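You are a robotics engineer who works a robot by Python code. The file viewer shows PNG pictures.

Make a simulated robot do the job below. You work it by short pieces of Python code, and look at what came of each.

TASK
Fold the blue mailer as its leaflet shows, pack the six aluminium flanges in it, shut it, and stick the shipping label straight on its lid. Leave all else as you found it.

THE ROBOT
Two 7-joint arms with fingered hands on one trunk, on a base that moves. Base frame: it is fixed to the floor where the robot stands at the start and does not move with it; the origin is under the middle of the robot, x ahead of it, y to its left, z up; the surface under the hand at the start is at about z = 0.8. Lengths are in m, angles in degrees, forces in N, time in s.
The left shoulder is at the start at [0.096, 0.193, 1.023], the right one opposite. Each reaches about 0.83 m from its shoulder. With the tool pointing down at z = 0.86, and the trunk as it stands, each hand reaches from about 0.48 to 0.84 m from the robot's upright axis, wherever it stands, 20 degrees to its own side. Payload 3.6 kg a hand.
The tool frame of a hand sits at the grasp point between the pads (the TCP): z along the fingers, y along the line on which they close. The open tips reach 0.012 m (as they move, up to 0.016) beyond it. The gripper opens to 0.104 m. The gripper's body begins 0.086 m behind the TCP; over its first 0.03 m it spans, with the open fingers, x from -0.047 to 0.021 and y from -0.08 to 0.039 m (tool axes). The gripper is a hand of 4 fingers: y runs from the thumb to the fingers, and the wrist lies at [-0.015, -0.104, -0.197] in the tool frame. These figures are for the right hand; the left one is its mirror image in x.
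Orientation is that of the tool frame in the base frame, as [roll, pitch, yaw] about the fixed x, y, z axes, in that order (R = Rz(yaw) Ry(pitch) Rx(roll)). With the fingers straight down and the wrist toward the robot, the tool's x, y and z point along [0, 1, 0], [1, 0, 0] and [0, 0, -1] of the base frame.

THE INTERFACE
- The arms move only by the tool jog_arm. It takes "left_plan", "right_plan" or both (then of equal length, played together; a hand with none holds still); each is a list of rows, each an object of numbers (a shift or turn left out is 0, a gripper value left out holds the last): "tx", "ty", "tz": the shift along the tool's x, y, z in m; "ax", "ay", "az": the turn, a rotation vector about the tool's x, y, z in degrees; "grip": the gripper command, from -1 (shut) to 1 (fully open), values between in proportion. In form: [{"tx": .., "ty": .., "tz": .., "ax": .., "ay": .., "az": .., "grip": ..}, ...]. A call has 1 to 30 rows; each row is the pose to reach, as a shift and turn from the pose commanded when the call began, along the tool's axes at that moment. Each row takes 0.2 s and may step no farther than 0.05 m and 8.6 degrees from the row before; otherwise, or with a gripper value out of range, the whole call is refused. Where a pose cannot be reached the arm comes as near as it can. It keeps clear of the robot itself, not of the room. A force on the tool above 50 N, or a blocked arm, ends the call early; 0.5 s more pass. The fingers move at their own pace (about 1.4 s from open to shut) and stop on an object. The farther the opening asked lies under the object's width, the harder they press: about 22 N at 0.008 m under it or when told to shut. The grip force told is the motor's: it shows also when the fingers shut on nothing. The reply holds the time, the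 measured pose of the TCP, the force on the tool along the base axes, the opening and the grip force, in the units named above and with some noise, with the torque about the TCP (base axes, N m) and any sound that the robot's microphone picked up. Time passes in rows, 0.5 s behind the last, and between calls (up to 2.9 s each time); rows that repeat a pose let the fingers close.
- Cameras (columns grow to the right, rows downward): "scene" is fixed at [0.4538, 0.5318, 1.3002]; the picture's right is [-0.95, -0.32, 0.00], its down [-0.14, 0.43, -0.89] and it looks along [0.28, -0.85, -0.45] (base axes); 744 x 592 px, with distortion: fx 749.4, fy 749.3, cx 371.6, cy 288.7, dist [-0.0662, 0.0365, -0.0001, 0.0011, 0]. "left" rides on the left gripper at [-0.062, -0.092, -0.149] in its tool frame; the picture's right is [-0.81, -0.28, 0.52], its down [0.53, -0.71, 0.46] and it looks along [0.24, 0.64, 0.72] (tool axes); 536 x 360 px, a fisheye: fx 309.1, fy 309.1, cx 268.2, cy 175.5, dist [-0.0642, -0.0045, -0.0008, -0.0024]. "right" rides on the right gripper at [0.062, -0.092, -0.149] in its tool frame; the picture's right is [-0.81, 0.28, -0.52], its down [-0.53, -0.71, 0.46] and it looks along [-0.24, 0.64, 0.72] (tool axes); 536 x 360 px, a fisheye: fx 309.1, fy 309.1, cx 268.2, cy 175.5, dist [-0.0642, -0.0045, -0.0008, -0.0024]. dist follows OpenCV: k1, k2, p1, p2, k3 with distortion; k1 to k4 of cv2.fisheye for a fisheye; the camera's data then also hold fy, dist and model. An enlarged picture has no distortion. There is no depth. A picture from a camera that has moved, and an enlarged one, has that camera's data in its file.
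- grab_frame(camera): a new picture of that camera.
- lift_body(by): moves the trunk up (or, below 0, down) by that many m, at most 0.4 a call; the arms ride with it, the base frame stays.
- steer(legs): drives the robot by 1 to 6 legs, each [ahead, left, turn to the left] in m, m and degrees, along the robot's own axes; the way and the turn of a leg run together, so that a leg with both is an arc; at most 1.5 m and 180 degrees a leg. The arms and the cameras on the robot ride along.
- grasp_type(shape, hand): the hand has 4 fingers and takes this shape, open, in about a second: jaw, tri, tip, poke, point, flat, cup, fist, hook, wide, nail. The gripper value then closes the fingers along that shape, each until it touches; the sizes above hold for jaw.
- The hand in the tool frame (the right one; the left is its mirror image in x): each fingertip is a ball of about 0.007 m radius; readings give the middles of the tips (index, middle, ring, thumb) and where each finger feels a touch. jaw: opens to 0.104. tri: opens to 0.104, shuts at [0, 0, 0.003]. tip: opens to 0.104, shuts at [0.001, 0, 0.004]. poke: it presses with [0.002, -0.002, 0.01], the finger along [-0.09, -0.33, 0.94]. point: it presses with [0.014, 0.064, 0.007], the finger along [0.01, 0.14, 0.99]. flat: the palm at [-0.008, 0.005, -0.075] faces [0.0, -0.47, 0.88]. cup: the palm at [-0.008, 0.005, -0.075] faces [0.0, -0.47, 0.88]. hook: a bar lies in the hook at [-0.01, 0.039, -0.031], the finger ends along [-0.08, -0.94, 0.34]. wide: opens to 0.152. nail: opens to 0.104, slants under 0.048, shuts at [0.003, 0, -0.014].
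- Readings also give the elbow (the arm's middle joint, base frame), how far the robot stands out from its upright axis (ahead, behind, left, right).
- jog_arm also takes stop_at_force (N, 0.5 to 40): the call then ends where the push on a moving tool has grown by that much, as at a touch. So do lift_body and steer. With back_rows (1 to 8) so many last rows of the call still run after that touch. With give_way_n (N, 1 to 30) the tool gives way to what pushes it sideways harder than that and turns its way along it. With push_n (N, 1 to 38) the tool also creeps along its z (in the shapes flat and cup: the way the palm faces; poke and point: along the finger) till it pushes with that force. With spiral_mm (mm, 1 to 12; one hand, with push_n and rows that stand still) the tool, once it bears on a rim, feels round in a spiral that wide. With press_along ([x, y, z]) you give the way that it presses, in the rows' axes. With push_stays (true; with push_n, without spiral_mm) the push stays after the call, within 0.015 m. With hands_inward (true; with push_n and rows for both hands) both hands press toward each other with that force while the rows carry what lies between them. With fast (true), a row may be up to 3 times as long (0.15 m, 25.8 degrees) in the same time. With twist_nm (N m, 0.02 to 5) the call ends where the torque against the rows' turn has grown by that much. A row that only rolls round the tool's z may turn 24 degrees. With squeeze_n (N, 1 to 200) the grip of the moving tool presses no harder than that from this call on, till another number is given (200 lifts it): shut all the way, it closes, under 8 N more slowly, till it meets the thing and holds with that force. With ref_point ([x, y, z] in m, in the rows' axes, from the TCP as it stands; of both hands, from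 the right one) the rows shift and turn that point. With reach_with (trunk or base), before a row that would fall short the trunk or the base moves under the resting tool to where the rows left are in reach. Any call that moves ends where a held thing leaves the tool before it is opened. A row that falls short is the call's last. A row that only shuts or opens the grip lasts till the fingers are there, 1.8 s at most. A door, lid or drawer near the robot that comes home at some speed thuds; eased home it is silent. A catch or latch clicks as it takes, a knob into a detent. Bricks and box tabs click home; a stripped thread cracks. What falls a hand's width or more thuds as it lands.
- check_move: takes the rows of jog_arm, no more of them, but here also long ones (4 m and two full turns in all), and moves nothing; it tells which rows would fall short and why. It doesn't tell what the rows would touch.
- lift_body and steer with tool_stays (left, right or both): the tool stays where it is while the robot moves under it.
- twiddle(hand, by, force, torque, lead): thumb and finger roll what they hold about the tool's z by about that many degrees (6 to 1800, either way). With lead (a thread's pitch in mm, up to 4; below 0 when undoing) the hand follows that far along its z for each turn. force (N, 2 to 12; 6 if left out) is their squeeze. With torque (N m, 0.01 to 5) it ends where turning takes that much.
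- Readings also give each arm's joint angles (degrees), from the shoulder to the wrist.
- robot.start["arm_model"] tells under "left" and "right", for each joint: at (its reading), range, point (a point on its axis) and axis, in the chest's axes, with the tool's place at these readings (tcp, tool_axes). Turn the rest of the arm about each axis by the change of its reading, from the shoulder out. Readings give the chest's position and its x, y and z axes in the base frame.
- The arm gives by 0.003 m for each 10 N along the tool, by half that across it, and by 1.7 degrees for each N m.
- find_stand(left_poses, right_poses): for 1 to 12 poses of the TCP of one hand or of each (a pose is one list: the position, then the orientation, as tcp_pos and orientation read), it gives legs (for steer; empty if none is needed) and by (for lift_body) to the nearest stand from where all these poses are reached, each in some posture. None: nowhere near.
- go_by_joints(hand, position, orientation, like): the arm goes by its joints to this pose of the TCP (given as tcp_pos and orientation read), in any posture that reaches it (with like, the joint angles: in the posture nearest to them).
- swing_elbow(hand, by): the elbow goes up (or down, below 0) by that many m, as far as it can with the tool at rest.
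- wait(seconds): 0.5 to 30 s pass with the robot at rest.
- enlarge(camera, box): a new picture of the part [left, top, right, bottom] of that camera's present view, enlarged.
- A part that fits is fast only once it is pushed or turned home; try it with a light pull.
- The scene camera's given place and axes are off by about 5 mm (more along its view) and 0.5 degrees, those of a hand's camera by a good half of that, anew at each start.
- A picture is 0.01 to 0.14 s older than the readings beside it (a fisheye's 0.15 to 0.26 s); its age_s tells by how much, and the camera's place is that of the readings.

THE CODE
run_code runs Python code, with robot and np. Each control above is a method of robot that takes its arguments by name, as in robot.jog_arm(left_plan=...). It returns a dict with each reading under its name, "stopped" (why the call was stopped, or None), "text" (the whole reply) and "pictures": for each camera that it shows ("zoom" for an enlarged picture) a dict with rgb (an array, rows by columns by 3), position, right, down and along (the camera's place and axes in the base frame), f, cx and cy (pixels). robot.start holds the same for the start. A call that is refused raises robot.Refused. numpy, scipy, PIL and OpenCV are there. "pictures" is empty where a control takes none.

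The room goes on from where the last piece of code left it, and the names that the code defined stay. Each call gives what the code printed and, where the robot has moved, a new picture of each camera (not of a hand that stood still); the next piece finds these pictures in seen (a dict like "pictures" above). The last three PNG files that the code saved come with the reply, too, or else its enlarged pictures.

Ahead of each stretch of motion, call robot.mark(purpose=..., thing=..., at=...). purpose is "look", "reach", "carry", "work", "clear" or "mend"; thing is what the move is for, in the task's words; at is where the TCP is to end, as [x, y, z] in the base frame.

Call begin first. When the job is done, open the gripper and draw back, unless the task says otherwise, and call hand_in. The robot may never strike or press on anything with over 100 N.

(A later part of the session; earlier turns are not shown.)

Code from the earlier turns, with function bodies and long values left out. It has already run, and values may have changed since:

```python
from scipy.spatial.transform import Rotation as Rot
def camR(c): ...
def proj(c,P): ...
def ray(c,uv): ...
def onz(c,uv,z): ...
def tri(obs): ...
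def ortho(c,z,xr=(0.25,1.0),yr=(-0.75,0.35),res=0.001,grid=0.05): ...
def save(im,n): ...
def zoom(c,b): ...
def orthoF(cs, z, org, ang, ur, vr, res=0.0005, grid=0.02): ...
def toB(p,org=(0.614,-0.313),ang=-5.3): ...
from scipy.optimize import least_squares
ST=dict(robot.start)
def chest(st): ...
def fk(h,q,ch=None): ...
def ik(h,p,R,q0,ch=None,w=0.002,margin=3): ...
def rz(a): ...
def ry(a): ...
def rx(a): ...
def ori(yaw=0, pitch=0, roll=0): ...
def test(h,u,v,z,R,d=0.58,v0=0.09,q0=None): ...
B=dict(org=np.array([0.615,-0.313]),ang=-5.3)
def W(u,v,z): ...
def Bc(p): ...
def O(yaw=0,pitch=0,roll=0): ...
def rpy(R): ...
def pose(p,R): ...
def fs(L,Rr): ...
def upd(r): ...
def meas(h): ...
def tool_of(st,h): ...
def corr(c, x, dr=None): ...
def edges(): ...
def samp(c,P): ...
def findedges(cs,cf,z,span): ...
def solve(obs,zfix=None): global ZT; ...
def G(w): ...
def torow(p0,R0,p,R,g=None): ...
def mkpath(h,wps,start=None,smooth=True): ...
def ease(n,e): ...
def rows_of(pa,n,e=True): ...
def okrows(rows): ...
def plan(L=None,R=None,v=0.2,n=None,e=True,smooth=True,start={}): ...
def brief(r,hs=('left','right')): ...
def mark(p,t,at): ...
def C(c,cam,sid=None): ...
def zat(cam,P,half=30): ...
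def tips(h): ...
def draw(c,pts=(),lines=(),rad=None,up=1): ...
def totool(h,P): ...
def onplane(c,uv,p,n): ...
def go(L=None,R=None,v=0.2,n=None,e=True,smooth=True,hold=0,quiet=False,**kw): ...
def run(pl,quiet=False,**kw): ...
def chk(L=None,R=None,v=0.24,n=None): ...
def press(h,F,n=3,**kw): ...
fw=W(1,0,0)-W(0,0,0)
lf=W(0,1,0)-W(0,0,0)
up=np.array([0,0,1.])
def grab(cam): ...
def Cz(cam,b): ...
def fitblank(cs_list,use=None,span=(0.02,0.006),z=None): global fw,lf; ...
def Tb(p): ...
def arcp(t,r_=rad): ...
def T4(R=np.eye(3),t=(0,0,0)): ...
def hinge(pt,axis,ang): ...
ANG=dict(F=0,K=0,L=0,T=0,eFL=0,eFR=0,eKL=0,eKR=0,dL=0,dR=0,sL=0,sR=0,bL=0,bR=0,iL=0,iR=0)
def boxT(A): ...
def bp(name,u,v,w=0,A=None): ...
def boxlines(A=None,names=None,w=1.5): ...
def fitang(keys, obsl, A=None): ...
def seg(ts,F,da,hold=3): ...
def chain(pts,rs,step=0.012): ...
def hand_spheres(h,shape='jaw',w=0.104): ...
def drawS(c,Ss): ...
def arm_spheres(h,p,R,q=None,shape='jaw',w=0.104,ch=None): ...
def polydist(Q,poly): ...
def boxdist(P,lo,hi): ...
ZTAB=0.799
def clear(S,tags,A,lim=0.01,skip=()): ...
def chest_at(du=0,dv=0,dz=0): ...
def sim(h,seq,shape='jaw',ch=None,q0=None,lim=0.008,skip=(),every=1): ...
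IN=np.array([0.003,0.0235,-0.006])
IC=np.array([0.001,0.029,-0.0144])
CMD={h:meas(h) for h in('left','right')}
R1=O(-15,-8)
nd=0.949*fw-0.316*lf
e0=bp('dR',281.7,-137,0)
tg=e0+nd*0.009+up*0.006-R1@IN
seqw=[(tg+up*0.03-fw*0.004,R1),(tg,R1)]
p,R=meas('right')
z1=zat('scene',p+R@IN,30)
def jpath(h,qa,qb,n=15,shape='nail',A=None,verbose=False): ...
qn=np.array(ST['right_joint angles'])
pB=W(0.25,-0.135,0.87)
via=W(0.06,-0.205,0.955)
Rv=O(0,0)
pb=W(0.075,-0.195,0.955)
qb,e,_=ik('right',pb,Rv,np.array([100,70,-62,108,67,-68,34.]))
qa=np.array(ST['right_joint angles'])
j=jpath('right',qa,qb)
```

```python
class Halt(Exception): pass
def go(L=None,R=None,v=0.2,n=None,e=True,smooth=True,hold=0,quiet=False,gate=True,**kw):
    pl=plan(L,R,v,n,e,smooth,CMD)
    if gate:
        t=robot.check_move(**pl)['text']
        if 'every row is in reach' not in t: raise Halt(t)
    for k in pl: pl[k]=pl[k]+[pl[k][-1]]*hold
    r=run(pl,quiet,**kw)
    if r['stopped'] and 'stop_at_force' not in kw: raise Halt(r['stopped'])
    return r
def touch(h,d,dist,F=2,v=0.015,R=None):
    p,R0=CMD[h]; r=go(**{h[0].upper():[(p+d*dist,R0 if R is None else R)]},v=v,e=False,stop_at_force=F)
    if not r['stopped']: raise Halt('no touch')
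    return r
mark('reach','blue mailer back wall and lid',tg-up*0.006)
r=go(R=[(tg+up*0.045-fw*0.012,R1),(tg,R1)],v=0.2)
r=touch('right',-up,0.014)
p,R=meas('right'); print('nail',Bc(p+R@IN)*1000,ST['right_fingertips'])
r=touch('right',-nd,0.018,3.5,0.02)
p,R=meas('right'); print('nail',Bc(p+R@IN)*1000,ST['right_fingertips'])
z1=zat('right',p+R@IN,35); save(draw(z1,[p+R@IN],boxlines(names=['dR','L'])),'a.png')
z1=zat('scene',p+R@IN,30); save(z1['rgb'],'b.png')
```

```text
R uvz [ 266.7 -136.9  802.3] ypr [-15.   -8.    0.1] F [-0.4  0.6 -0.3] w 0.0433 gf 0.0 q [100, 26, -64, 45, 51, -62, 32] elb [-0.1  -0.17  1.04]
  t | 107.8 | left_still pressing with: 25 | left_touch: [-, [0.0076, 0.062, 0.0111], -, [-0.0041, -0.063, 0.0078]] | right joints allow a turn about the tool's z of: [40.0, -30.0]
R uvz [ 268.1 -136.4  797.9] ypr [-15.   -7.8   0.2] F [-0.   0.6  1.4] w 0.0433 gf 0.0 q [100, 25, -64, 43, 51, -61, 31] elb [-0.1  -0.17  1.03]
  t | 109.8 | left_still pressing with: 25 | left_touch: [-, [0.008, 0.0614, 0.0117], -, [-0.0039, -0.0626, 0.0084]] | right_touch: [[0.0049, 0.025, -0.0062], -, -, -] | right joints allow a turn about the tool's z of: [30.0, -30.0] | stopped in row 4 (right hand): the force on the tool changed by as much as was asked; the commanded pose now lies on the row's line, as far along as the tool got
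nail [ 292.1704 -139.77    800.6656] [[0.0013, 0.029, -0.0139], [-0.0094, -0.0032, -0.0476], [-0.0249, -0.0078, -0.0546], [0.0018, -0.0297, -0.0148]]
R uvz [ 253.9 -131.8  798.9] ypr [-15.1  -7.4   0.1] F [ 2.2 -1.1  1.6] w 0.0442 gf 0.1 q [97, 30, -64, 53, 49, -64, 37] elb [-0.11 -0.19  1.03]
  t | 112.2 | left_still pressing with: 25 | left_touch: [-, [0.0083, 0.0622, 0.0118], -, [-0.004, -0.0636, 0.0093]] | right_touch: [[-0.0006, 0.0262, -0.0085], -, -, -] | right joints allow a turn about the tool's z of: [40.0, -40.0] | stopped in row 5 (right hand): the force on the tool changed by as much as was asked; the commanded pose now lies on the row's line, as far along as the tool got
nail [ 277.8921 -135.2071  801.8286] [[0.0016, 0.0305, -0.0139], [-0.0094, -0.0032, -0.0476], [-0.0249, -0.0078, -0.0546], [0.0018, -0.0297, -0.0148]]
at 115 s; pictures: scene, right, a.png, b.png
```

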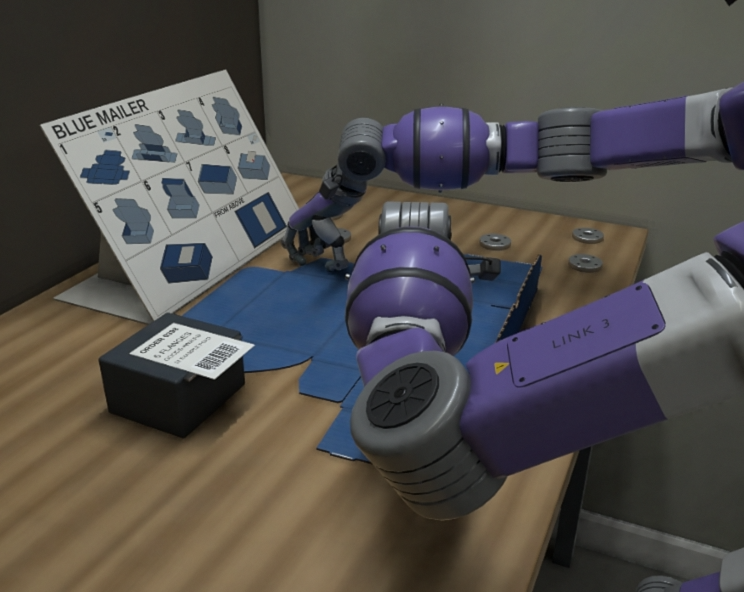

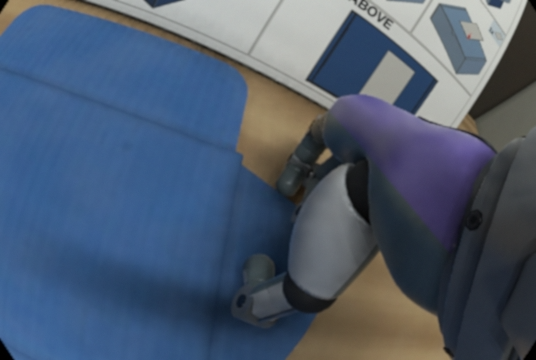

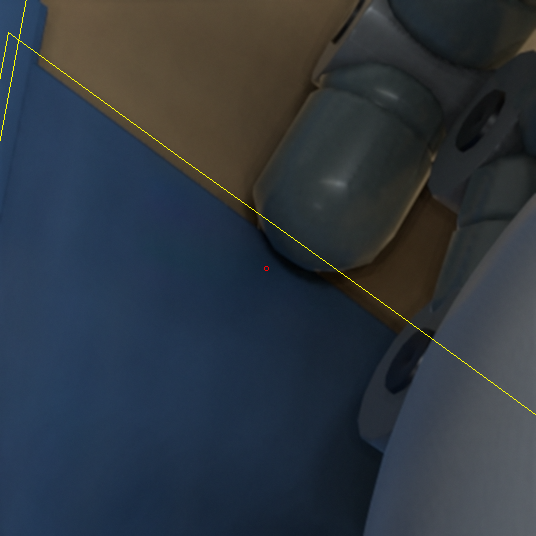

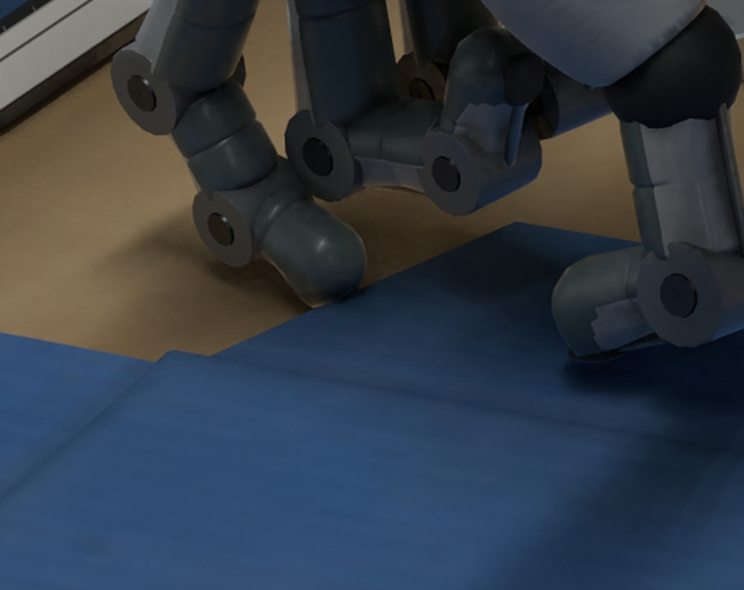

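```python
IN=np.array([0.002,0.026,-0.0065])
p,R=CMD['right']; n0=p+R@IN; nb=Bc(n0); print(nb)
cK=W(0.076,nb[1],nb[2]-0.0008); rK=nb[0]-0.076
def arcK(t,r_): t=np.radians(t); return cK+r_*(np.cos(t)*fw+np.sin(t)*up)
def rotK(t): return Rot.from_rotvec(-lf*np.radians(t)).as_matrix()
RK0=O(-15,-12)
def segK(ts,F,da,first=False,hold=2,k=0.85):
    p,R=CMD['right']; n1=p+R@IN; q=n1-cK; t1=np.degrees(np.arctan2(q@up,q@fw)); r1=np.hypot(q@up,q@fw); dv=q@lf
    rows=[]
    for t in ts:
        Rt=rotK(k*t)@RK0; rows.append(torow(p,R,arcK(t,r1-0.00004*(t-t1))+lf*dv-Rt@IN,Rt))
    rows+=rows[-1:]*hold
    t=robot.check_move(right_plan=rows)['text']
    if 'every row' not in t: raise Halt(t)
    d=rotK(da)@(-nd)
    r=run({'right_plan':rows},push_n=F,press_along=[float(x) for x in R.T@d])
    p,R=meas('right'); q=p+R@IN-cK; t=np.arctan2(q@up,q@fw); Fm=np.array(ST.get('right_mean force',ST['right_contact_force']))
    print('phi',np.degrees(t),'r',np.hypot(q@up,q@fw),'dv',q@lf,'Fperp',-Fm@(-np.sin(t)*fw+np.cos(t)*up),'Fcomp',Fm@(np.cos(t)*fw+np.sin(t)*up))
mark('work','blue mailer back wall and lid',arcK(68,rK)-rotK(58)@RK0@IN)
segK([0,0,0,0.6,1.5,3,5.5,9,13,16],7,6)
z1=zat('scene',meas('right')[0],70); save(z1['rgb'],'b.png')
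```

```text
[ 0.2801 -0.1368  0.802 ]
R uvz [ 247.1 -132.7  848.9] ypr [-14.7   0.6   3.2] F [ 7. -2.  1.] w 0.0432 gf 0.1 q [95, 39, -61, 72, 44, -65, 46] elb [-0.13 -0.23  1.03]
  t | 118.7 | left_mean force: [-1.17, 2.37, 24.52] | left_still pressing with: 25 | left_touch: [-, [0.0085, 0.0623, 0.0117], -, [-0.0039, -0.0624, 0.0088]] | right_mean force: [6.27, -2.76, 0.83] | right_touch: [[0.0021, 0.0252, -0.007], -, -, -] | right joints allow a turn about the tool's z of: [70.0, -70.0]
phi 15.513963728148802 r 0.20402914180289086 dv -0.000863830797578397 Fperp 0.9139386496908126 Fcomp 6.395554594537004
at 120 s; pictures: scene, right, b.png
```

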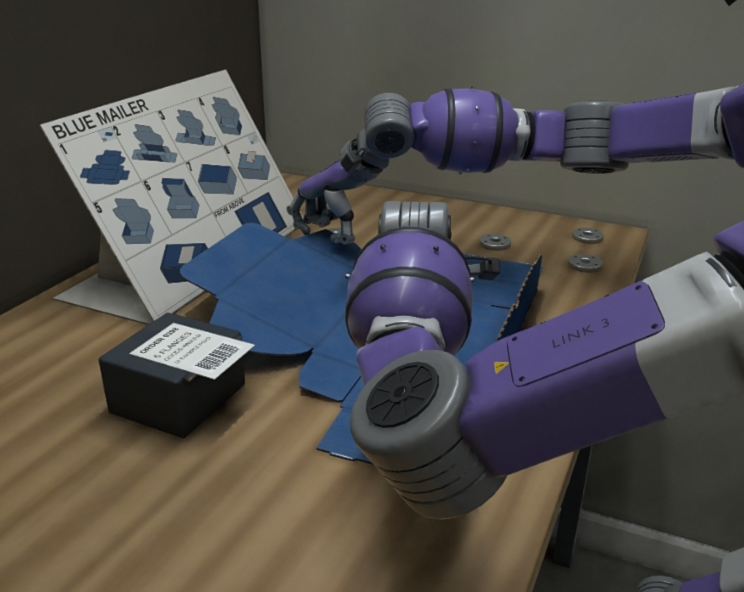

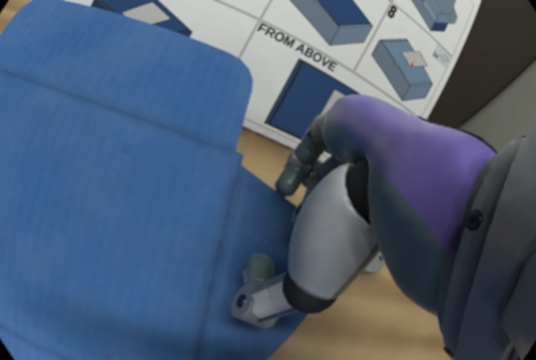

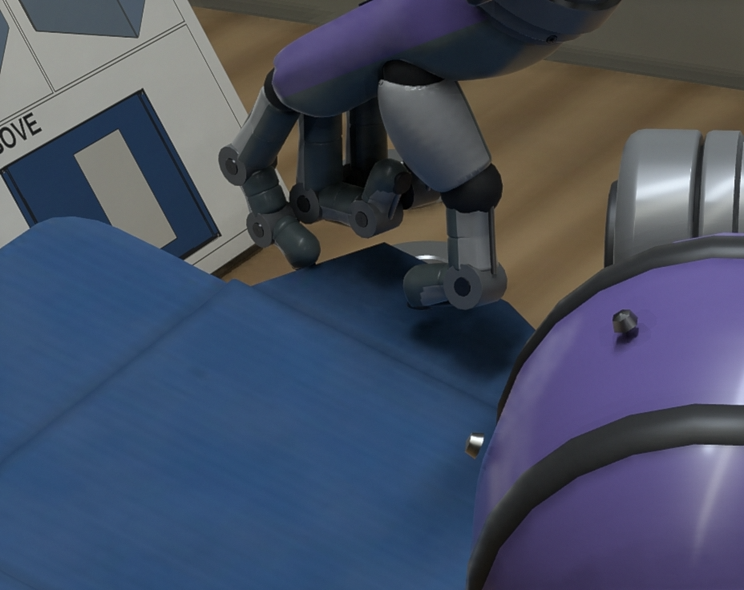

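```python
segK([19,24,30,36,42],6,32,hold=0)
if ST['right_touch'][0] is None or np.linalg.norm(ST['right_contact_force'])<2: raise Halt('slipped')
segK([46,51,57,62,66,68],5.5,58,hold=1,k=0.8)
z1=Cz('scene',[200,20,560,400]); save(z1['rgb'],'b.png')
```

```text
R uvz [ 198.9 -129.6  915.6] ypr [-16.   22.3   9.6] F [-0.9  0.8  0.3] w 0.0419 gf 0.1 q [83, 56, -55, 106, 23, -60, 69] elb [-0.21 -0.3   1.02]
  t | 124.0 | left_still pressing with: 25 | left_touch: [-, [0.0086, 0.0627, 0.0117], -, [-0.0048, -0.0632, 0.0081]] | right joints allow a turn about the tool's z of: [130.0, -40.0]
phi 42.22996870229259 r 0.1941782490949172 dv 0.0021376922322308895 Fperp 3.691612007251485 Fcomp 5.301924482206316
Traceback (most recent call last):
  File "code48", line 3, in <module>
    if ST['right_touch'][0] is None or np.linalg.norm(ST['right_contact_force'])<2: raise Halt('slipped')
                                                                                    ^^^^^^^^^^^^^^^^^^^^^
Halt: slipped
at 124 s; pictures: scene, right
```

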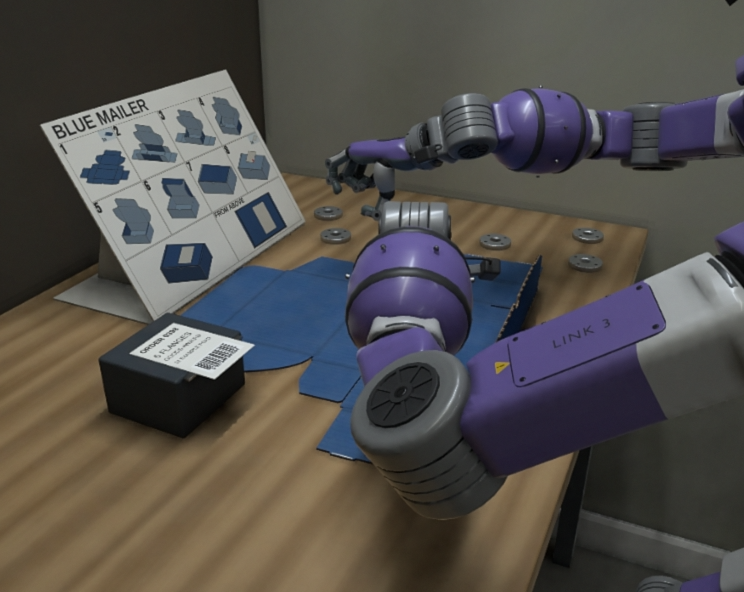

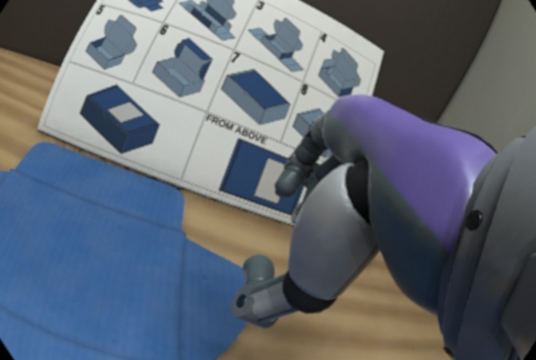

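```python
cs=[Cz('scene',b) for b in ([170,240,340,380],[290,350,460,490],[430,350,600,490])]
fitblank([cs],use=lambda o:o[2] in('Ut','Vt','Vd','Vi','Ui','Ui2'),span=(0.008,0.005))
save(draw(Cz('scene',[225,300,345,400]),lines=boxlines()),'a.png')
save(draw(Cz('scene',[235,230,355,320]),lines=boxlines()),'b.png')
save(draw(Cz('right',[120,180,300,360]),lines=boxlines()),'c.png')
```

```text
blank [ 0.627  -0.3209 -2.5017] n 19 {'Ut': 0.1, 'Ui2': -0.4, 'Vt': 0.3, 'Vd': -0.3, 'Ui': 0.1}
at 131 s; pictures: a.png, b.png, c.png
```

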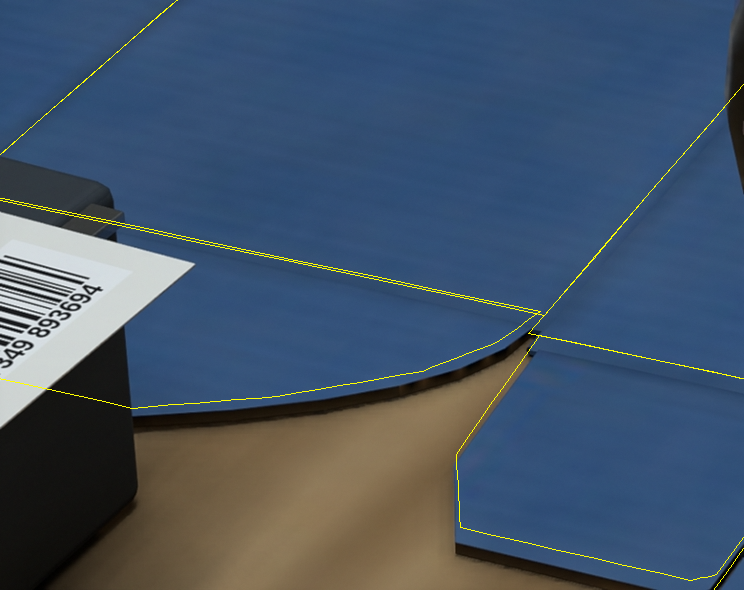

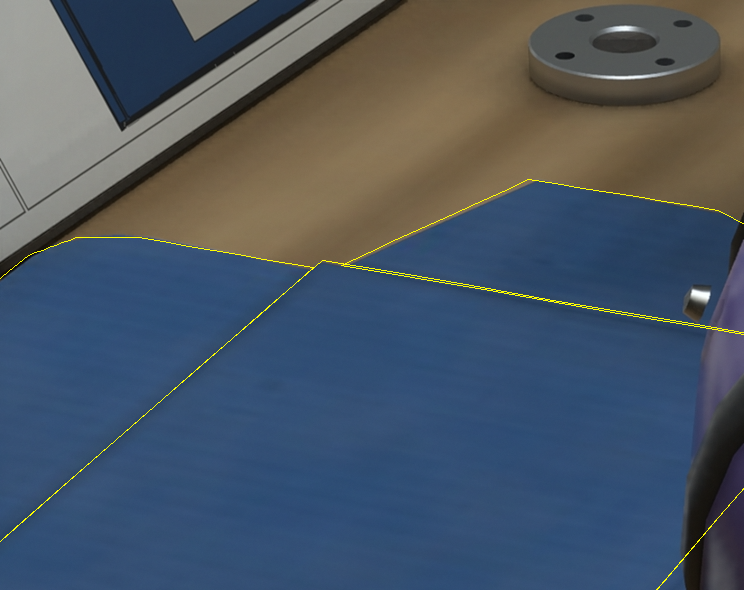

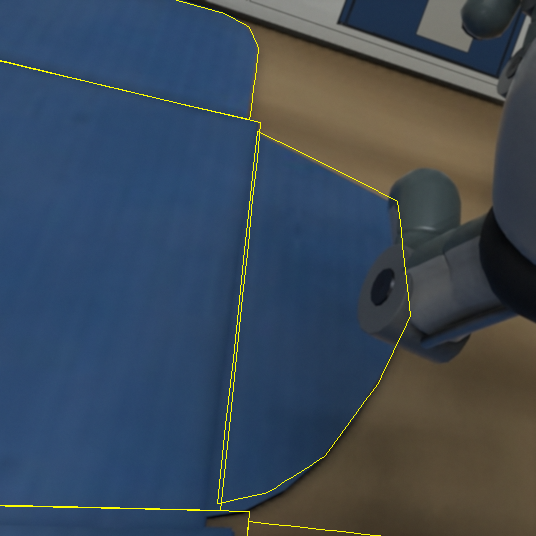

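```python
B.update(org=np.array([0.6246,-0.3146]),ang=-3.03)
ca=Cz('scene',[225,300,345,400]); cb=Cz('scene',[235,230,355,320]); cc=Cz('right',[120,180,300,360])
def fitall(keys,obsl,pose=True,A=None,pri={}):
    A=A or ANG; b0=np.r_[B['org'],B['ang']]
    def f(x):
        A2=dict(A); A2.update(zip(keys,x)); r=[]
        if pose: B['org']=b0[:2]+x[-3:-1]/1000; B['ang']=b0[2]+x[-1]
        T=boxT(A2)
        for c,uv,pn,q in obsl:
            P=(T[pn]@np.r_[np.array(q)/1000,1])[:3]; r+=list(np.cross(P-c['position'],ray(c,uv))*1000)
        r+=[(A2[k]-v)/s for k,(v,s) in pri.items()]
        if pose: r+=list(x[-3:]/[30,30,10])
        return np.array(r)
    s=least_squares(f,np.r_[[A[k] for k in keys],[0,0,0] if pose else []].astype(float)); r=f(s.x); A.update({k:float(v) for k,v in zip(keys,s.x)})
    print({k:round(A[k],1) for k in keys},'pose',B['org'],round(B['ang'],2),'res mm',np.linalg.norm(r[:3*len(obsl)].reshape(-1,3),axis=1).round(1))
    global fw,lf
    fw=W(1,0,0)-W(0,0,0); lf=W(0,1,0)-W(0,0,0)
ob=[(ca,(456,543),'eKL',(133,186.7,1.5)),(ca,(533,333),'L',(153,106,1.5)),(ca,(134,416),'dL',(216,172,1.5)),
(cb,(531,181),'dR',(270,-172,1.5)),(cb,(320,261),'L',(298,-107,1.5)),(cc,(395,202),'dR',(270,-172,1.5)),(cc,(260,123),'L',(298,-107,1.5)),(cc,(206,519),'L',(153,-106,1.5))]
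fitall(['K','L','dR'],ob[:2]+ob[3:],pri={'K':(0,1)})
for c,n in((ca,'a'),(cb,'b'),(cc,'c')): save(draw(c,lines=boxlines()),n+'.png')
```

```text
{'K': -1.9, 'L': 3.3, 'dR': 0.4} pose [ 0.6265 -0.3177] -2.8 res mm [0.5 1.5 0.2 1.  0.2 1.1 1.3]
at 134 s; pictures: a.png, b.png, c.png
```

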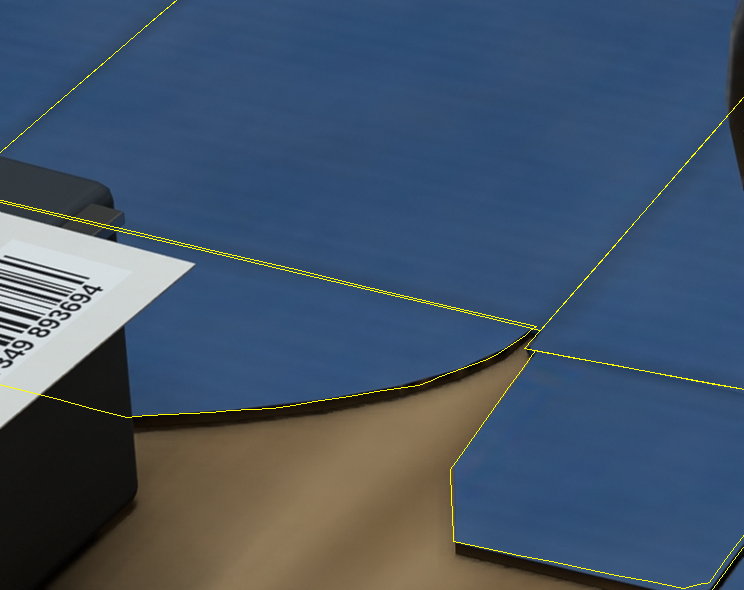

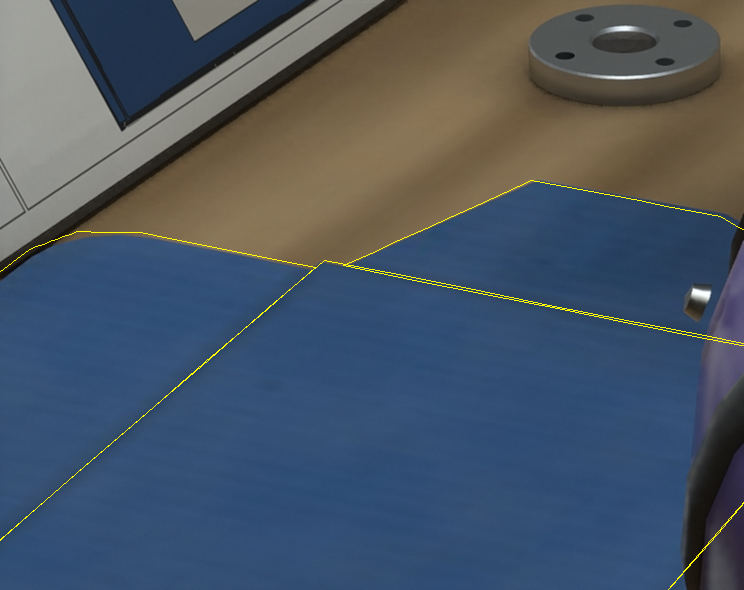

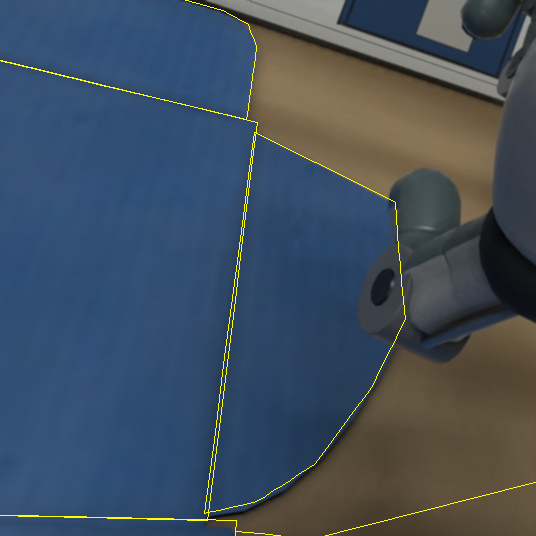

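```python
from scipy.optimize import fsolve
ANG.update(K=0,L=1.8,dR=0); B.update(org=np.array([0.6255,-0.3158]),ang=-2.9); fw=W(1,0,0)-W(0,0,0); lf=W(0,1,0)-W(0,0,0)
a_,b_=0.0755,0.130
def chainF(K,gam,b=b_):
    # force direction gam above the horizontal, toward the robot; returns L, F
    Kr=np.radians(K); MK=min(0.43*Kr,0.25)
    def f(x):
        L,F=x; t=Kr+L; fx=F*np.cos(np.radians(gam)); fz=F*np.sin(np.radians(gam))
        mL=fx*b*np.sin(t)+fz*b*np.cos(t)-0.029*np.cos(t); mK=mL+fx*a_*np.sin(Kr)+(fz-0.37)*a_*np.cos(Kr)
        return [mL-0.40*(L-np.radians(6)),mK-MK]
    L,F=fsolve(f,[0.3,2]); t=Kr+L; x=a_*np.cos(Kr)+b*np.cos(t); z=a_*np.sin(Kr)+b*np.sin(t)
    return np.degrees(L),F,x,z
for gam in(10,25):
  for K in(1,3,6,12,20,30,40,50,60,70):
    L_,F,x,z=chainF(K,gam); print(gam,K,'L %.1f F %.2f Fx %.2f x %.4f z %.4f r %.4f phi %.1f'%(L_,F,F*np.cos(np.radians(gam)),x,z,np.hypot(x,z),np.degrees(np.arctan2(z,x))))
seq=[]
for K,L_,pit,yaw in[(0,2,-10,-15),(12,22,-10,-15),(30,32,-8,-12),(50,30,-5,-5),(65,28,0,10),(85,26,0,30),(100,26,0,42),(116,26,-5,50)]:
    A=dict(ANG,K=K,L=L_,dR=L_*0.5); R=O(yaw,pit); dp=0 if K<60 else 12
    seq.append((bp('dR',282-dp,-137,0 if K<60 else -8.5,A)+(nd*0.007 if K<60 else 0)-R@IC,R,0.044,A))
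q=sim('right',seq,'nail')
```

```text
10 1 L 8.8 F 1.09 Fx 1.08 x 0.2036 z 0.0235 r 0.2049 phi 6.6
10 3 L 10.4 F 1.14 Fx 1.13 x 0.2018 z 0.0342 r 0.2047 phi 9.6
10 6 L 12.9 F 1.20 Fx 1.18 x 0.1981 z 0.0499 r 0.2043 phi 14.1
10 12 L 17.6 F 1.28 Fx 1.26 x 0.1869 z 0.0799 r 0.2032 phi 23.2
10 20 L 23.8 F 1.38 Fx 1.36 x 0.1648 z 0.1158 r 0.2014 phi 35.1
10 30 L 31.0 F 1.54 Fx 1.51 x 0.1283 z 0.1515 r 0.1985 phi 49.7
10 40 L 32.4 F 1.50 Fx 1.48 x 0.0970 z 0.1725 r 0.1979 phi 60.6
10 50 L 31.3 F 1.39 Fx 1.37 x 0.0681 z 0.1863 r 0.1984 phi 69.9
10 60 L 30.3 F 1.33 Fx 1.31 x 0.0370 z 0.1954 r 0.1989 phi 79.3
10 70 L 29.4 F 1.29 Fx 1.27 x 0.0046 z 0.1992 r 0.1993 phi 88.7
25 1 L 8.2 F 0.60 Fx 0.55 x 0.2038 z 0.0221 r 0.2050 phi 6.2
25 3 L 9.7 F 0.68 Fx 0.62 x 0.2022 z 0.0326 r 0.2048 phi 9.2
25 6 L 12.0 F 0.79 Fx 0.71 x 0.1987 z 0.0482 r 0.2044 phi 13.6
25 12 L 16.6 F 0.95 Fx 0.86 x 0.1880 z 0.0780 r 0.2035 phi 22.5
25 20 L 22.5 F 1.14 Fx 1.03 x 0.1667 z 0.1137 r 0.2018 phi 34.3
25 30 L 29.5 F 1.38 Fx 1.25 x 0.1314 z 0.1497 r 0.1992 phi 48.7
25 40 L 31.0 F 1.42 Fx 1.29 x 0.1003 z 0.1714 r 0.1986 phi 59.7
25 50 L 30.0 F 1.38 Fx 1.25 x 0.0711 z 0.1859 r 0.1990 phi 69.1
25 60 L 29.1 F 1.36 Fx 1.24 x 0.0398 z 0.1954 r 0.1994 phi 78.5
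25 70 L 28.2 F 1.39 Fx 1.26 x 0.0072 z 0.1996 r 0.1997 phi 87.9
0 [ 258. -132.  797.]  [96, 24, -54, 45, 44, -66, 29] {'index/dR': -1, 'thumb/dR': 4, 'index/table': 0}
1 [ 231. -132.  885.]  [99, 33, -53, 65, 47, -81, 35] {'index/dR': -2}
2 [ 171. -133.  948.]  [98, 44, -49, 88, 52, -91, 40] {'index/dR': -2}
3 [ 116. -137.  977.]  [95, 54, -45, 105, 58, -92, 40] {'index/dR': -2}
4 [  74. -144.  973.]  [87, 67, -41, 115, 68, -79, 29] {'index/dR': -1, 'curl/dR': 6}
5 [  17. -153.  973.]  [81, 81, -38, 120, 88, -66, 5] {'index/dR': -1}
6 [ -27. -158.  957.]  [78, 91, -42, 123, 102, -57, -14] {'index/dR': -2}
7 [ -68. -162.  931.]  [76, 96, -46, 127, 105, -57, -24] {'index/dR': -2}
at 134 s; pictures: none, as the robot has not moved
```

```python
nd=0.949*fw-0.316*lf; R1=O(-15,-10)
e0=bp('dR',282.3,-135,0); e0[2]=0.8012
tg=e0+nd*0.008-R1@IN
mark('mend','blue mailer back wall and lid',tg)
r=go(R=[(tg+up*0.035-fw*0.006,O(-15,-5)),(tg+up*0.004,R1)],v=0.16)
r=touch('right',-up,0.012,1.5)
r=touch('right',-nd,0.018,2,0.015)
p,R=meas('right'); print('nail',Bc(p+R@IN)*1000,ST['right_fingertips'])
z1=zat('scene',p+R@IN,30); save(z1['rgb'],'b.png')
```

```text
R uvz [ 264.9 -132.5  804.1] ypr [-14.8  -9.7  -0. ] F [-0.6 -0.5  0.3] w 0.0426 gf 0.1 q [100, 24, -60, 41, 49, -64, 28] elb [-0.09 -0.16  1.04]
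  t | 136.6 | left_still pressing with: 25 | left_touch: [-, [0.0075, 0.0619, 0.0114], -, [-0.0052, -0.0639, 0.008]] | right joints allow a turn about the tool's z of: [30.0, -30.0]
R uvz [ 263.8 -133.   798. ] ypr [-14.9  -9.5   0. ] F [ 0.2 -0.4  1. ] w 0.0437 gf 0.1 q [99, 24, -60, 41, 48, -64, 29] elb [-0.09 -0.16  1.03]
  t | 138.6 | left_still pressing with: 25 | left_touch: [-, [0.0077, 0.0619, 0.011], -, [-0.0033, -0.0637, 0.0074]] | right_touch: [[0.0045, 0.029, -0.007], -, -, -] | right joints allow a turn about the tool's z of: [30.0, -30.0] | stopped in row 4 (right hand): the force on the tool changed by as much as was asked; the commanded pose now lies on the row's line, as far along as the tool got
R uvz [ 252.2 -129.7  798. ] ypr [-14.9  -9.5   0. ] F [ 2.6 -1.3  1.2] w 0.0439 gf 0.1 q [97, 27, -60, 49, 48, -66, 33] elb [-0.1  -0.17  1.03]
  t | 141.2 | left_still pressing with: 25 | left_touch: [-, [0.0079, 0.063, 0.011], -, [-0.0034, -0.0624, 0.0081]] | right_touch: [[0.0007, 0.0263, -0.0088], -, -, -] | right joints allow a turn about the tool's z of: [40.0, -40.0] | stopped in row 7 (right hand): the force on the tool changed by as much as was asked; the commanded pose now lies on the row's line, as far along as the tool got
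nail [ 278.5174 -134.6442  800.1196] [[0.0005, 0.0304, -0.0142], [-0.0094, -0.0032, -0.0476], [-0.0249, -0.0078, -0.0546], [0.0018, -0.0297, -0.0148]]
at 143 s; pictures: scene, right, b.png
```

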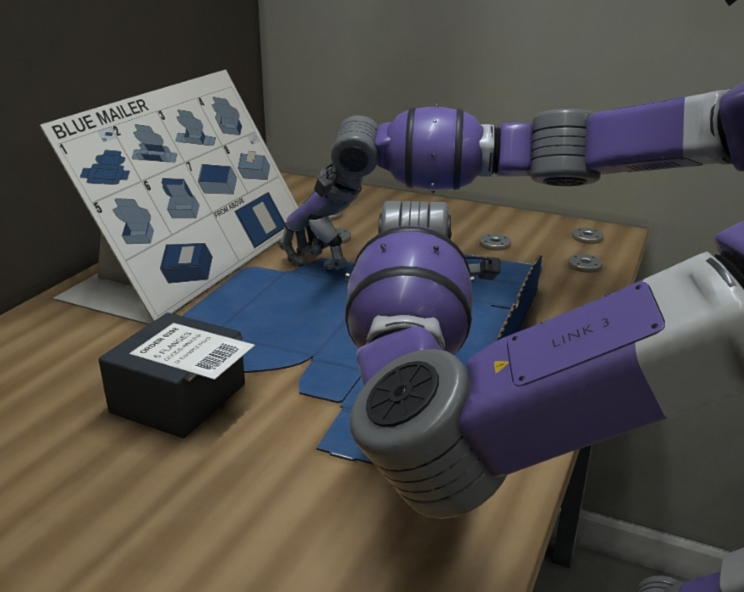

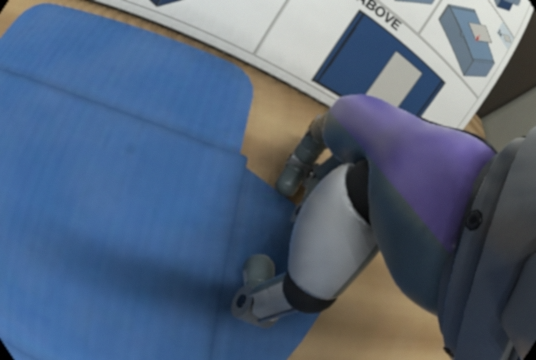

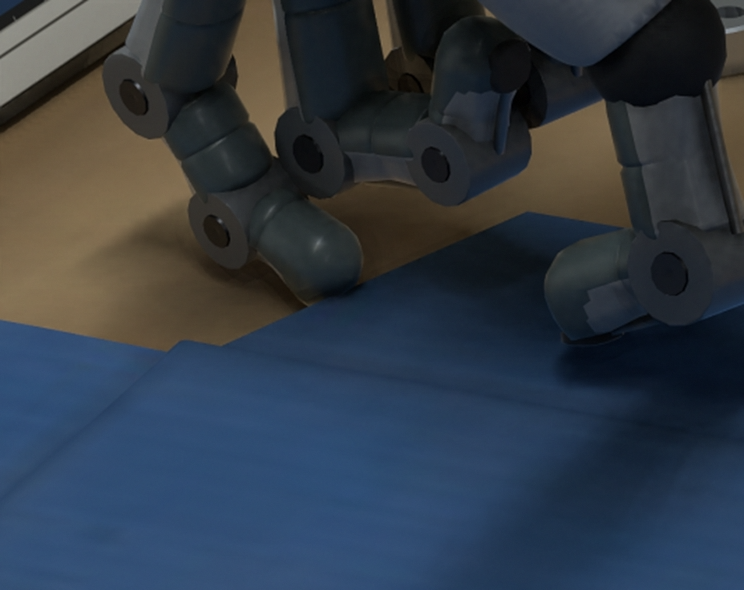

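```python
IB=np.array([0.001,0.0245,-0.010])
p,R=CMD['right']; n0=p+R@IB; nb=Bc(n0); print(nb)
cK=W(0.076,nb[1],0.8015); rK=nb[0]-0.076
def rmod(t): return np.interp(t,[0,7,14,23,35,50,60,90],[0,-0.0005,-0.0014,-0.0028,-0.005,-0.0075,-0.008,-0.007])
def polK():
    p,R=meas('right'); q=p+R@IB-cK; t=np.arctan2(q@up,q@fw); Fm=np.array(ST['right_contact_force'])
    print('phi %.1f r %.4f dv %.4f Fperp %.1f Fcomp %.1f'%(np.degrees(t),np.hypot(q@up,q@fw),q@lf,-Fm@(-np.sin(t)*fw+np.cos(t)*up),Fm@(np.cos(t)*fw+np.sin(t)*up)),ST['right_fingertips'][0])
def segK(ts,F,hold=1):
    p,R=CMD['right']; n1=p+R@IB; q=n1-cK; t1=np.degrees(np.arctan2(q@up,q@fw)); r1=np.hypot(q@up,q@fw); dv=q@lf
    rows=[torow(p,R,arcK(max(t,t1),r1+rmod(max(t,t1))-rmod(t1))+lf*dv-R@IB,R) for t in ts]; rows+=rows[-1:]*hold
    t=robot.check_move(right_plan=rows)['text']
    if 'every row' not in t: raise Halt(t)
    r=run({'right_plan':rows},push_n=F,press_along=[float(x) for x in R.T@(-0.98*fw+0.2*lf)]); polK()
mark('work','blue mailer back wall and lid',arcK(68,rK-0.008)-R@IB)
segK([1,2,3.5,5.5,8,11,14],3)
z1=zat('scene',meas('right')[0]+R@IB,30); save(z1['rgb'],'b.png')
```

```text
[ 0.2774 -0.1354  0.8038]
R uvz [ 248.9 -127.8  844.3] ypr [-14.8  -9.7  -0.1] F [ 0.3 -0.5  0.1] w 0.042 gf 0.1 q [100, 29, -58, 55, 48, -73, 34] elb [-0.11 -0.19  1.04]
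  t | 146.0 | left_still pressing with: 25 | left_touch: [-, [0.008, 0.0614, 0.0118], -, [-0.0048, -0.0632, 0.0079]] | right joints allow a turn about the tool's z of: [50.0, -40.0]
phi 13.8 r 0.2040 dv 0.0020 Fperp -0.0 Fcomp 0.3 [0.0011, 0.0278, -0.0141]
at 147 s; pictures: scene, right, b.png
```

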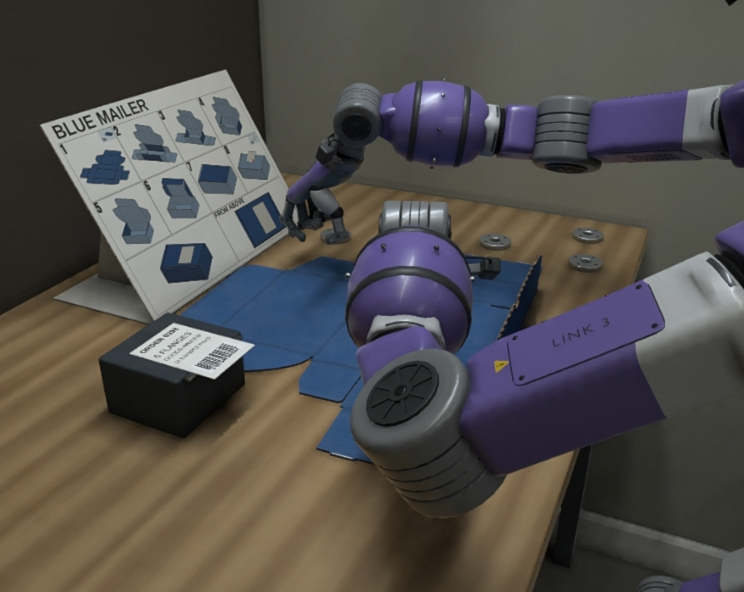

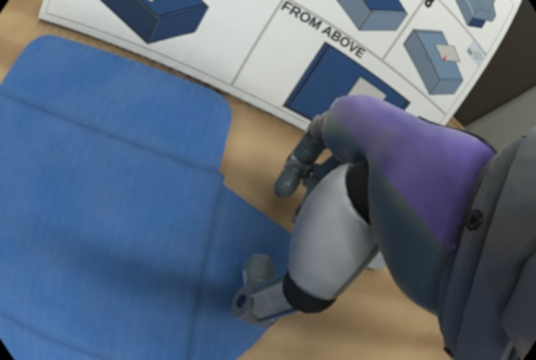

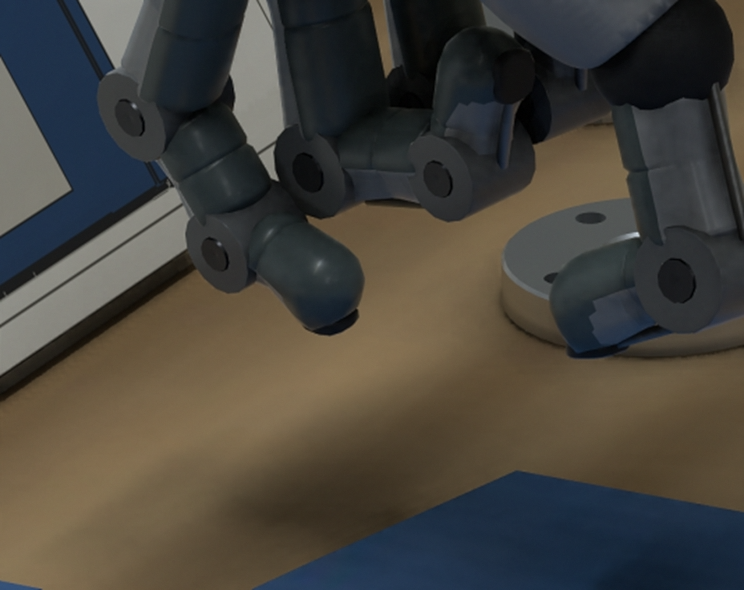

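```python
R1=O(-15,-11)
e0=bp('dR',282.3,-135,0); e0[2]=0.8005
tg=e0+nd*0.007-R1@IN
mark('mend','blue mailer back wall and lid',tg)
r=go(R=[(tg+up*0.02,R1),(tg+up*0.003,R1)],v=0.1)
r=touch('right',-up,0.012,1.5)
r=touch('right',-nd,0.018,3,0.015)
p,R=CMD['right']; n0=p+R@IB; nb=Bc(n0); print(nb); cK=W(0.076,nb[1],0.8015); r0=nb[0]-0.076; t0=np.degrees((n0[2]-0.8015)/r0)
def rmod2(t): return np.interp(t,[0,1.5,7,14,23,35,50,60,90],[0,-0.0008,-0.0015,-0.0028,-0.0048,-0.008,-0.0105,-0.011,-0.0105])
rows=[torow(p,R,arcK(t,r0+rmod2(t))+lf*0.00008*t-R@IB,R) for t in(t0+0.7,t0+2,5,8,11,14)]
mark('work','blue mailer back wall and lid',arcK(68,r0-0.011)-R@IB)
r=run({'right_plan':rows}); polK()
z1=zat('scene',meas('right')[0]+R@IB,30); save(z1['rgb'],'b.png')
```

```text
R uvz [ 262.  -134.7  802.5] ypr [-14.8 -10.6   0.2] F [ 0.4 -0.2 -0.1] w 0.0427 gf 0.0 q [99, 23, -58, 40, 48, -65, 27] elb [-0.1  -0.16  1.03]
  t | 149.9 | left_still pressing with: 25 | left_touch: [-, [0.0078, 0.0617, 0.0104], -, [-0.0041, -0.0646, 0.0073]] | right joints allow a turn about the tool's z of: [30.0, -30.0]
R uvz [ 263.7 -133.6  798.6] ypr [-14.8 -10.6   0.2] F [-0.4 -0.5 -0.1] w 0.0435 gf 0.0 q [99, 23, -58, 39, 48, -65, 27] elb [-0.09 -0.15  1.03]
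  t | 151.8 | left_still pressing with: 25 | left_touch: [-, [0.0078, 0.0617, 0.0103], -, [-0.0038, -0.0632, 0.0076]] | right joints allow a turn about the tool's z of: [30.0, -20.0] | stopped in row 4 (right hand): the force on the tool changed by as much as was asked; the commanded pose now lies on the row's line, as far along as the tool got
R uvz [ 251.8 -128.9  799.9] ypr [-14.8 -10.6   0.2] F [ 3.7 -1.5  1.1] w 0.046 gf 0.0 q [97, 26, -58, 48, 47, -67, 31] elb [-0.1  -0.17  1.03]
  t | 154.5 | left_still pressing with: 25 | left_touch: [-, [0.0084, 0.0617, 0.0111], -, [-0.0036, -0.0626, 0.0083]] | right_touch: [[0.0009, 0.0268, -0.008], -, -, -] | right joints allow a turn about the tool's z of: [40.0, -30.0] | stopped in row 7 (right hand): the force on the tool changed by as much as was asked; the commanded pose now lies on the row's line, as far along as the tool got
[ 0.2772 -0.1346  0.8052]
R uvz [ 244.5 -129.8  845. ] ypr [-15.3 -10.7   0.2] F [ 8.5 -5.2  1.5] w 0.0448 gf 0.1 q [99, 29, -56, 56, 47, -74, 33] elb [-0.1  -0.19  1.04]
  t | 156.7 | left_still pressing with: 25 | left_touch: [-, [0.0086, 0.0621, 0.0125], -, [-0.0052, -0.0638, 0.0081]] | right_touch: [[0.0005, 0.0267, -0.0072], -, -, -] | right joints allow a turn about the tool's z of: [50.0, -50.0]
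phi 14.1 r 0.1998 dv -0.0011 Fperp 0.6 Fcomp 8.6 [0.001, 0.0309, -0.0144]
at 158 s; pictures: scene, right, b.png
```

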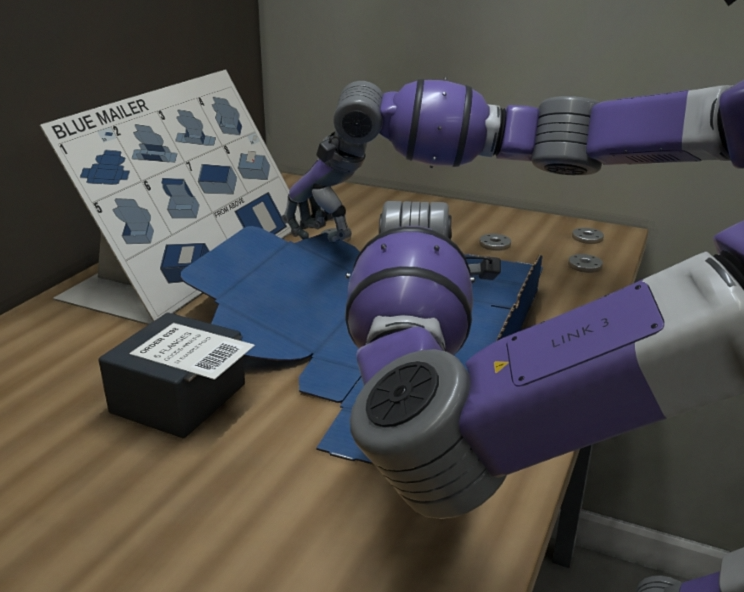

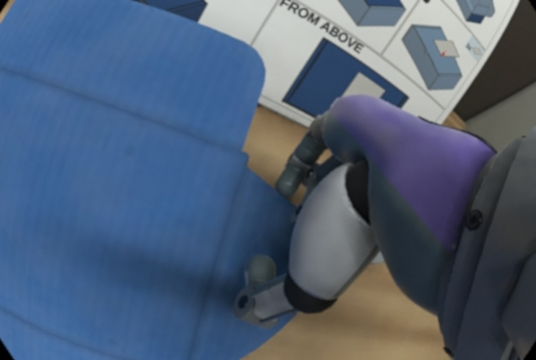

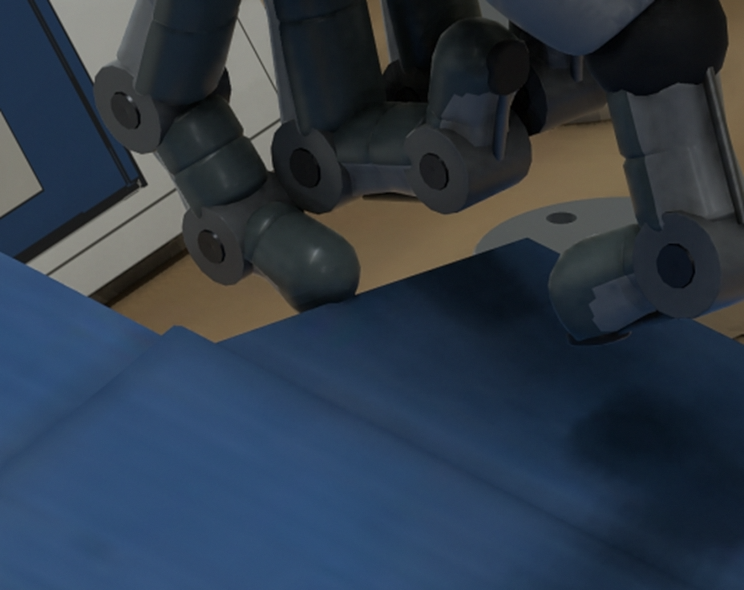

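```python
p,R=meas('right'); IT=np.array([0.001,0.0267,-0.0072]); n1=p+R@IT; nb=Bc(n1)
cL=W(0.1515,nb[1],0.8012); q=n1-cL; t1=np.degrees(np.arctan2(q@up,q@fw)); r1=np.hypot(q@up,q@fw); print(t1,r1)
rows=[]
for i,t in enumerate(np.linspace(t1,49,9)[1:]):
    Rt=rotK(0.8*(t-t1))@R; tt=np.radians(t)
    rows.append(torow(p,R,cL+r1*(np.cos(tt)*fw+np.sin(tt)*up)-lf*0.0005-Rt@IT,Rt))
print(robot.check_move(right_plan=rows)['text'][:60])
d=rotK(36)@(-nd)
r=run({'right_plan':rows},push_n=10,press_along=[float(x) for x in R.T@d])
p,R=meas('right'); q=p+R@IT-cL; print(np.degrees(np.arctan2(q@up,q@fw)),np.hypot(q@up,q@fw))
z1=zat('scene',p+R@IB,60); save(z1['rgb'],'b.png')
```

```text
20.966579361139594 0.12833425682473268
every row is in reach
right fingertips at the last pose, as 
R uvz [ 211.1 -129.9  888.4] ypr [-15.3  11.1   5.9] F [ 7.5 -4.7  6.3] w 0.0433 gf 0.1 q [85, 47, -51, 94, 33, -67, 55] elb [-0.18 -0.27  1.01]
  t | 162.6 | left_still pressing with: 25 | left_touch: [-, [0.0092, 0.062, 0.011], -, [-0.0042, -0.0628, 0.0081]] | right_touch: [[0.0021, 0.0254, -0.008], -, -, -] | right joints allow a turn about the tool's z of: [120.0, -110.0]
49.95347960193616 0.1299600104381796
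at 164 s; pictures: scene, right, b.png
```

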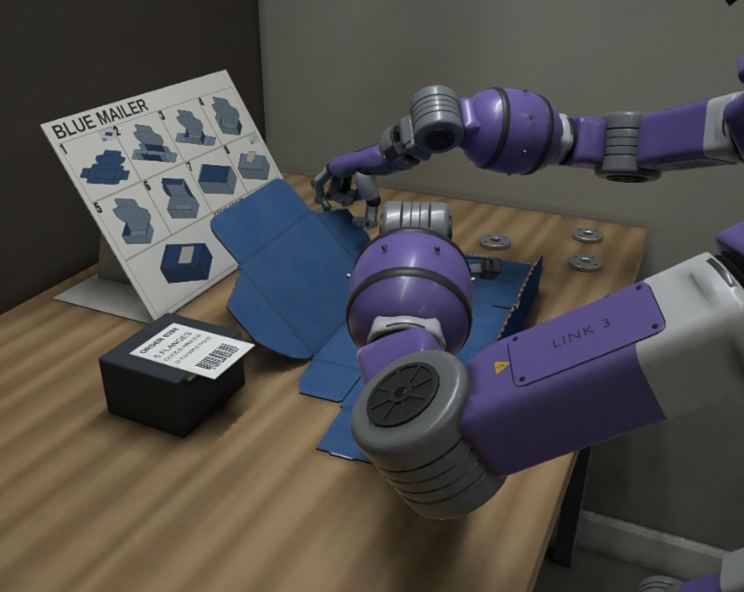

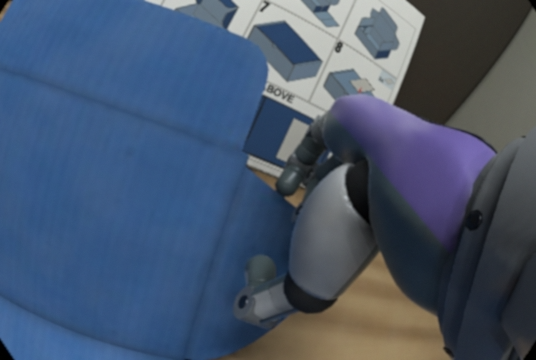

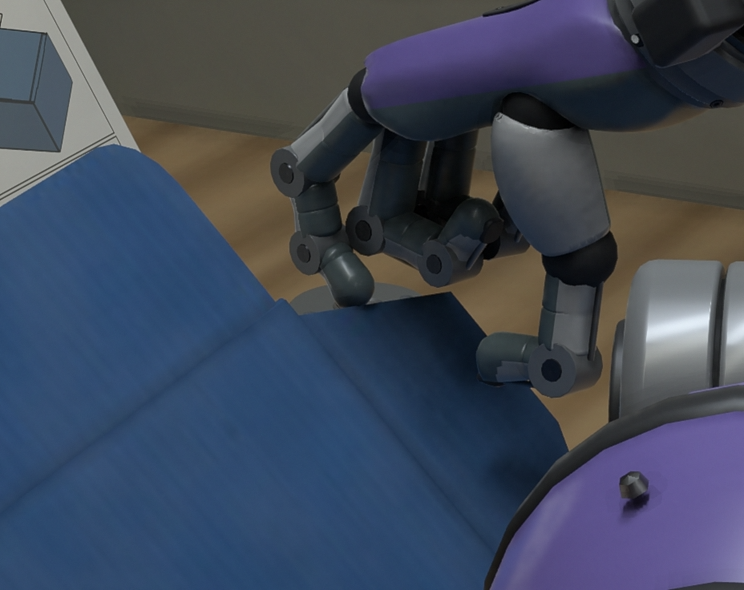

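```python
p,R=meas('right'); t1=49.9; r1=0.130
def aL(t,r_): tt=np.radians(t); return cL+r_*(np.cos(tt)*fw+np.sin(tt)*up)
wp=[]
for t,r_,k in[(40,r1+0.0005,-8),(28,r1+0.001,-17),(17,r1+0.002,-24),(13,r1+0.011,-27)]:
    Rt=rotK(k)@R; wp.append((aL(t,r_)-Rt@IT,Rt))
mark('work','blue mailer back wall and lid',wp[-1][0])
r=go(R=wp,v=0.07)
ANG.update(K=0,L=12,dR=0)
ca=Cz('scene',[160,210,400,400]); cc=Cz('right',[90,10,310,230])
for c,n in((ca,'a'),(cc,'c')): save(draw(c,lines=boxlines()),n+'.png')
```

```text
R uvz [ 259.1 -126.1  827.4] ypr [-15.  -15.6  -1.2] F [-0.1  0.2  0.5] w 0.0417 gf 0.1 q [104, 19, -55, 32, 48, -71, 22] elb [-0.08 -0.13  1.05]
  t | 168.2 | left_still pressing with: 25 | left_touch: [-, [0.0073, 0.0623, 0.0114], -, [-0.0039, -0.0627, 0.0076]] | right joints allow a turn about the tool's z of: [20.0, -20.0]
at 170 s; pictures: scene, right, a.png, c.png
```

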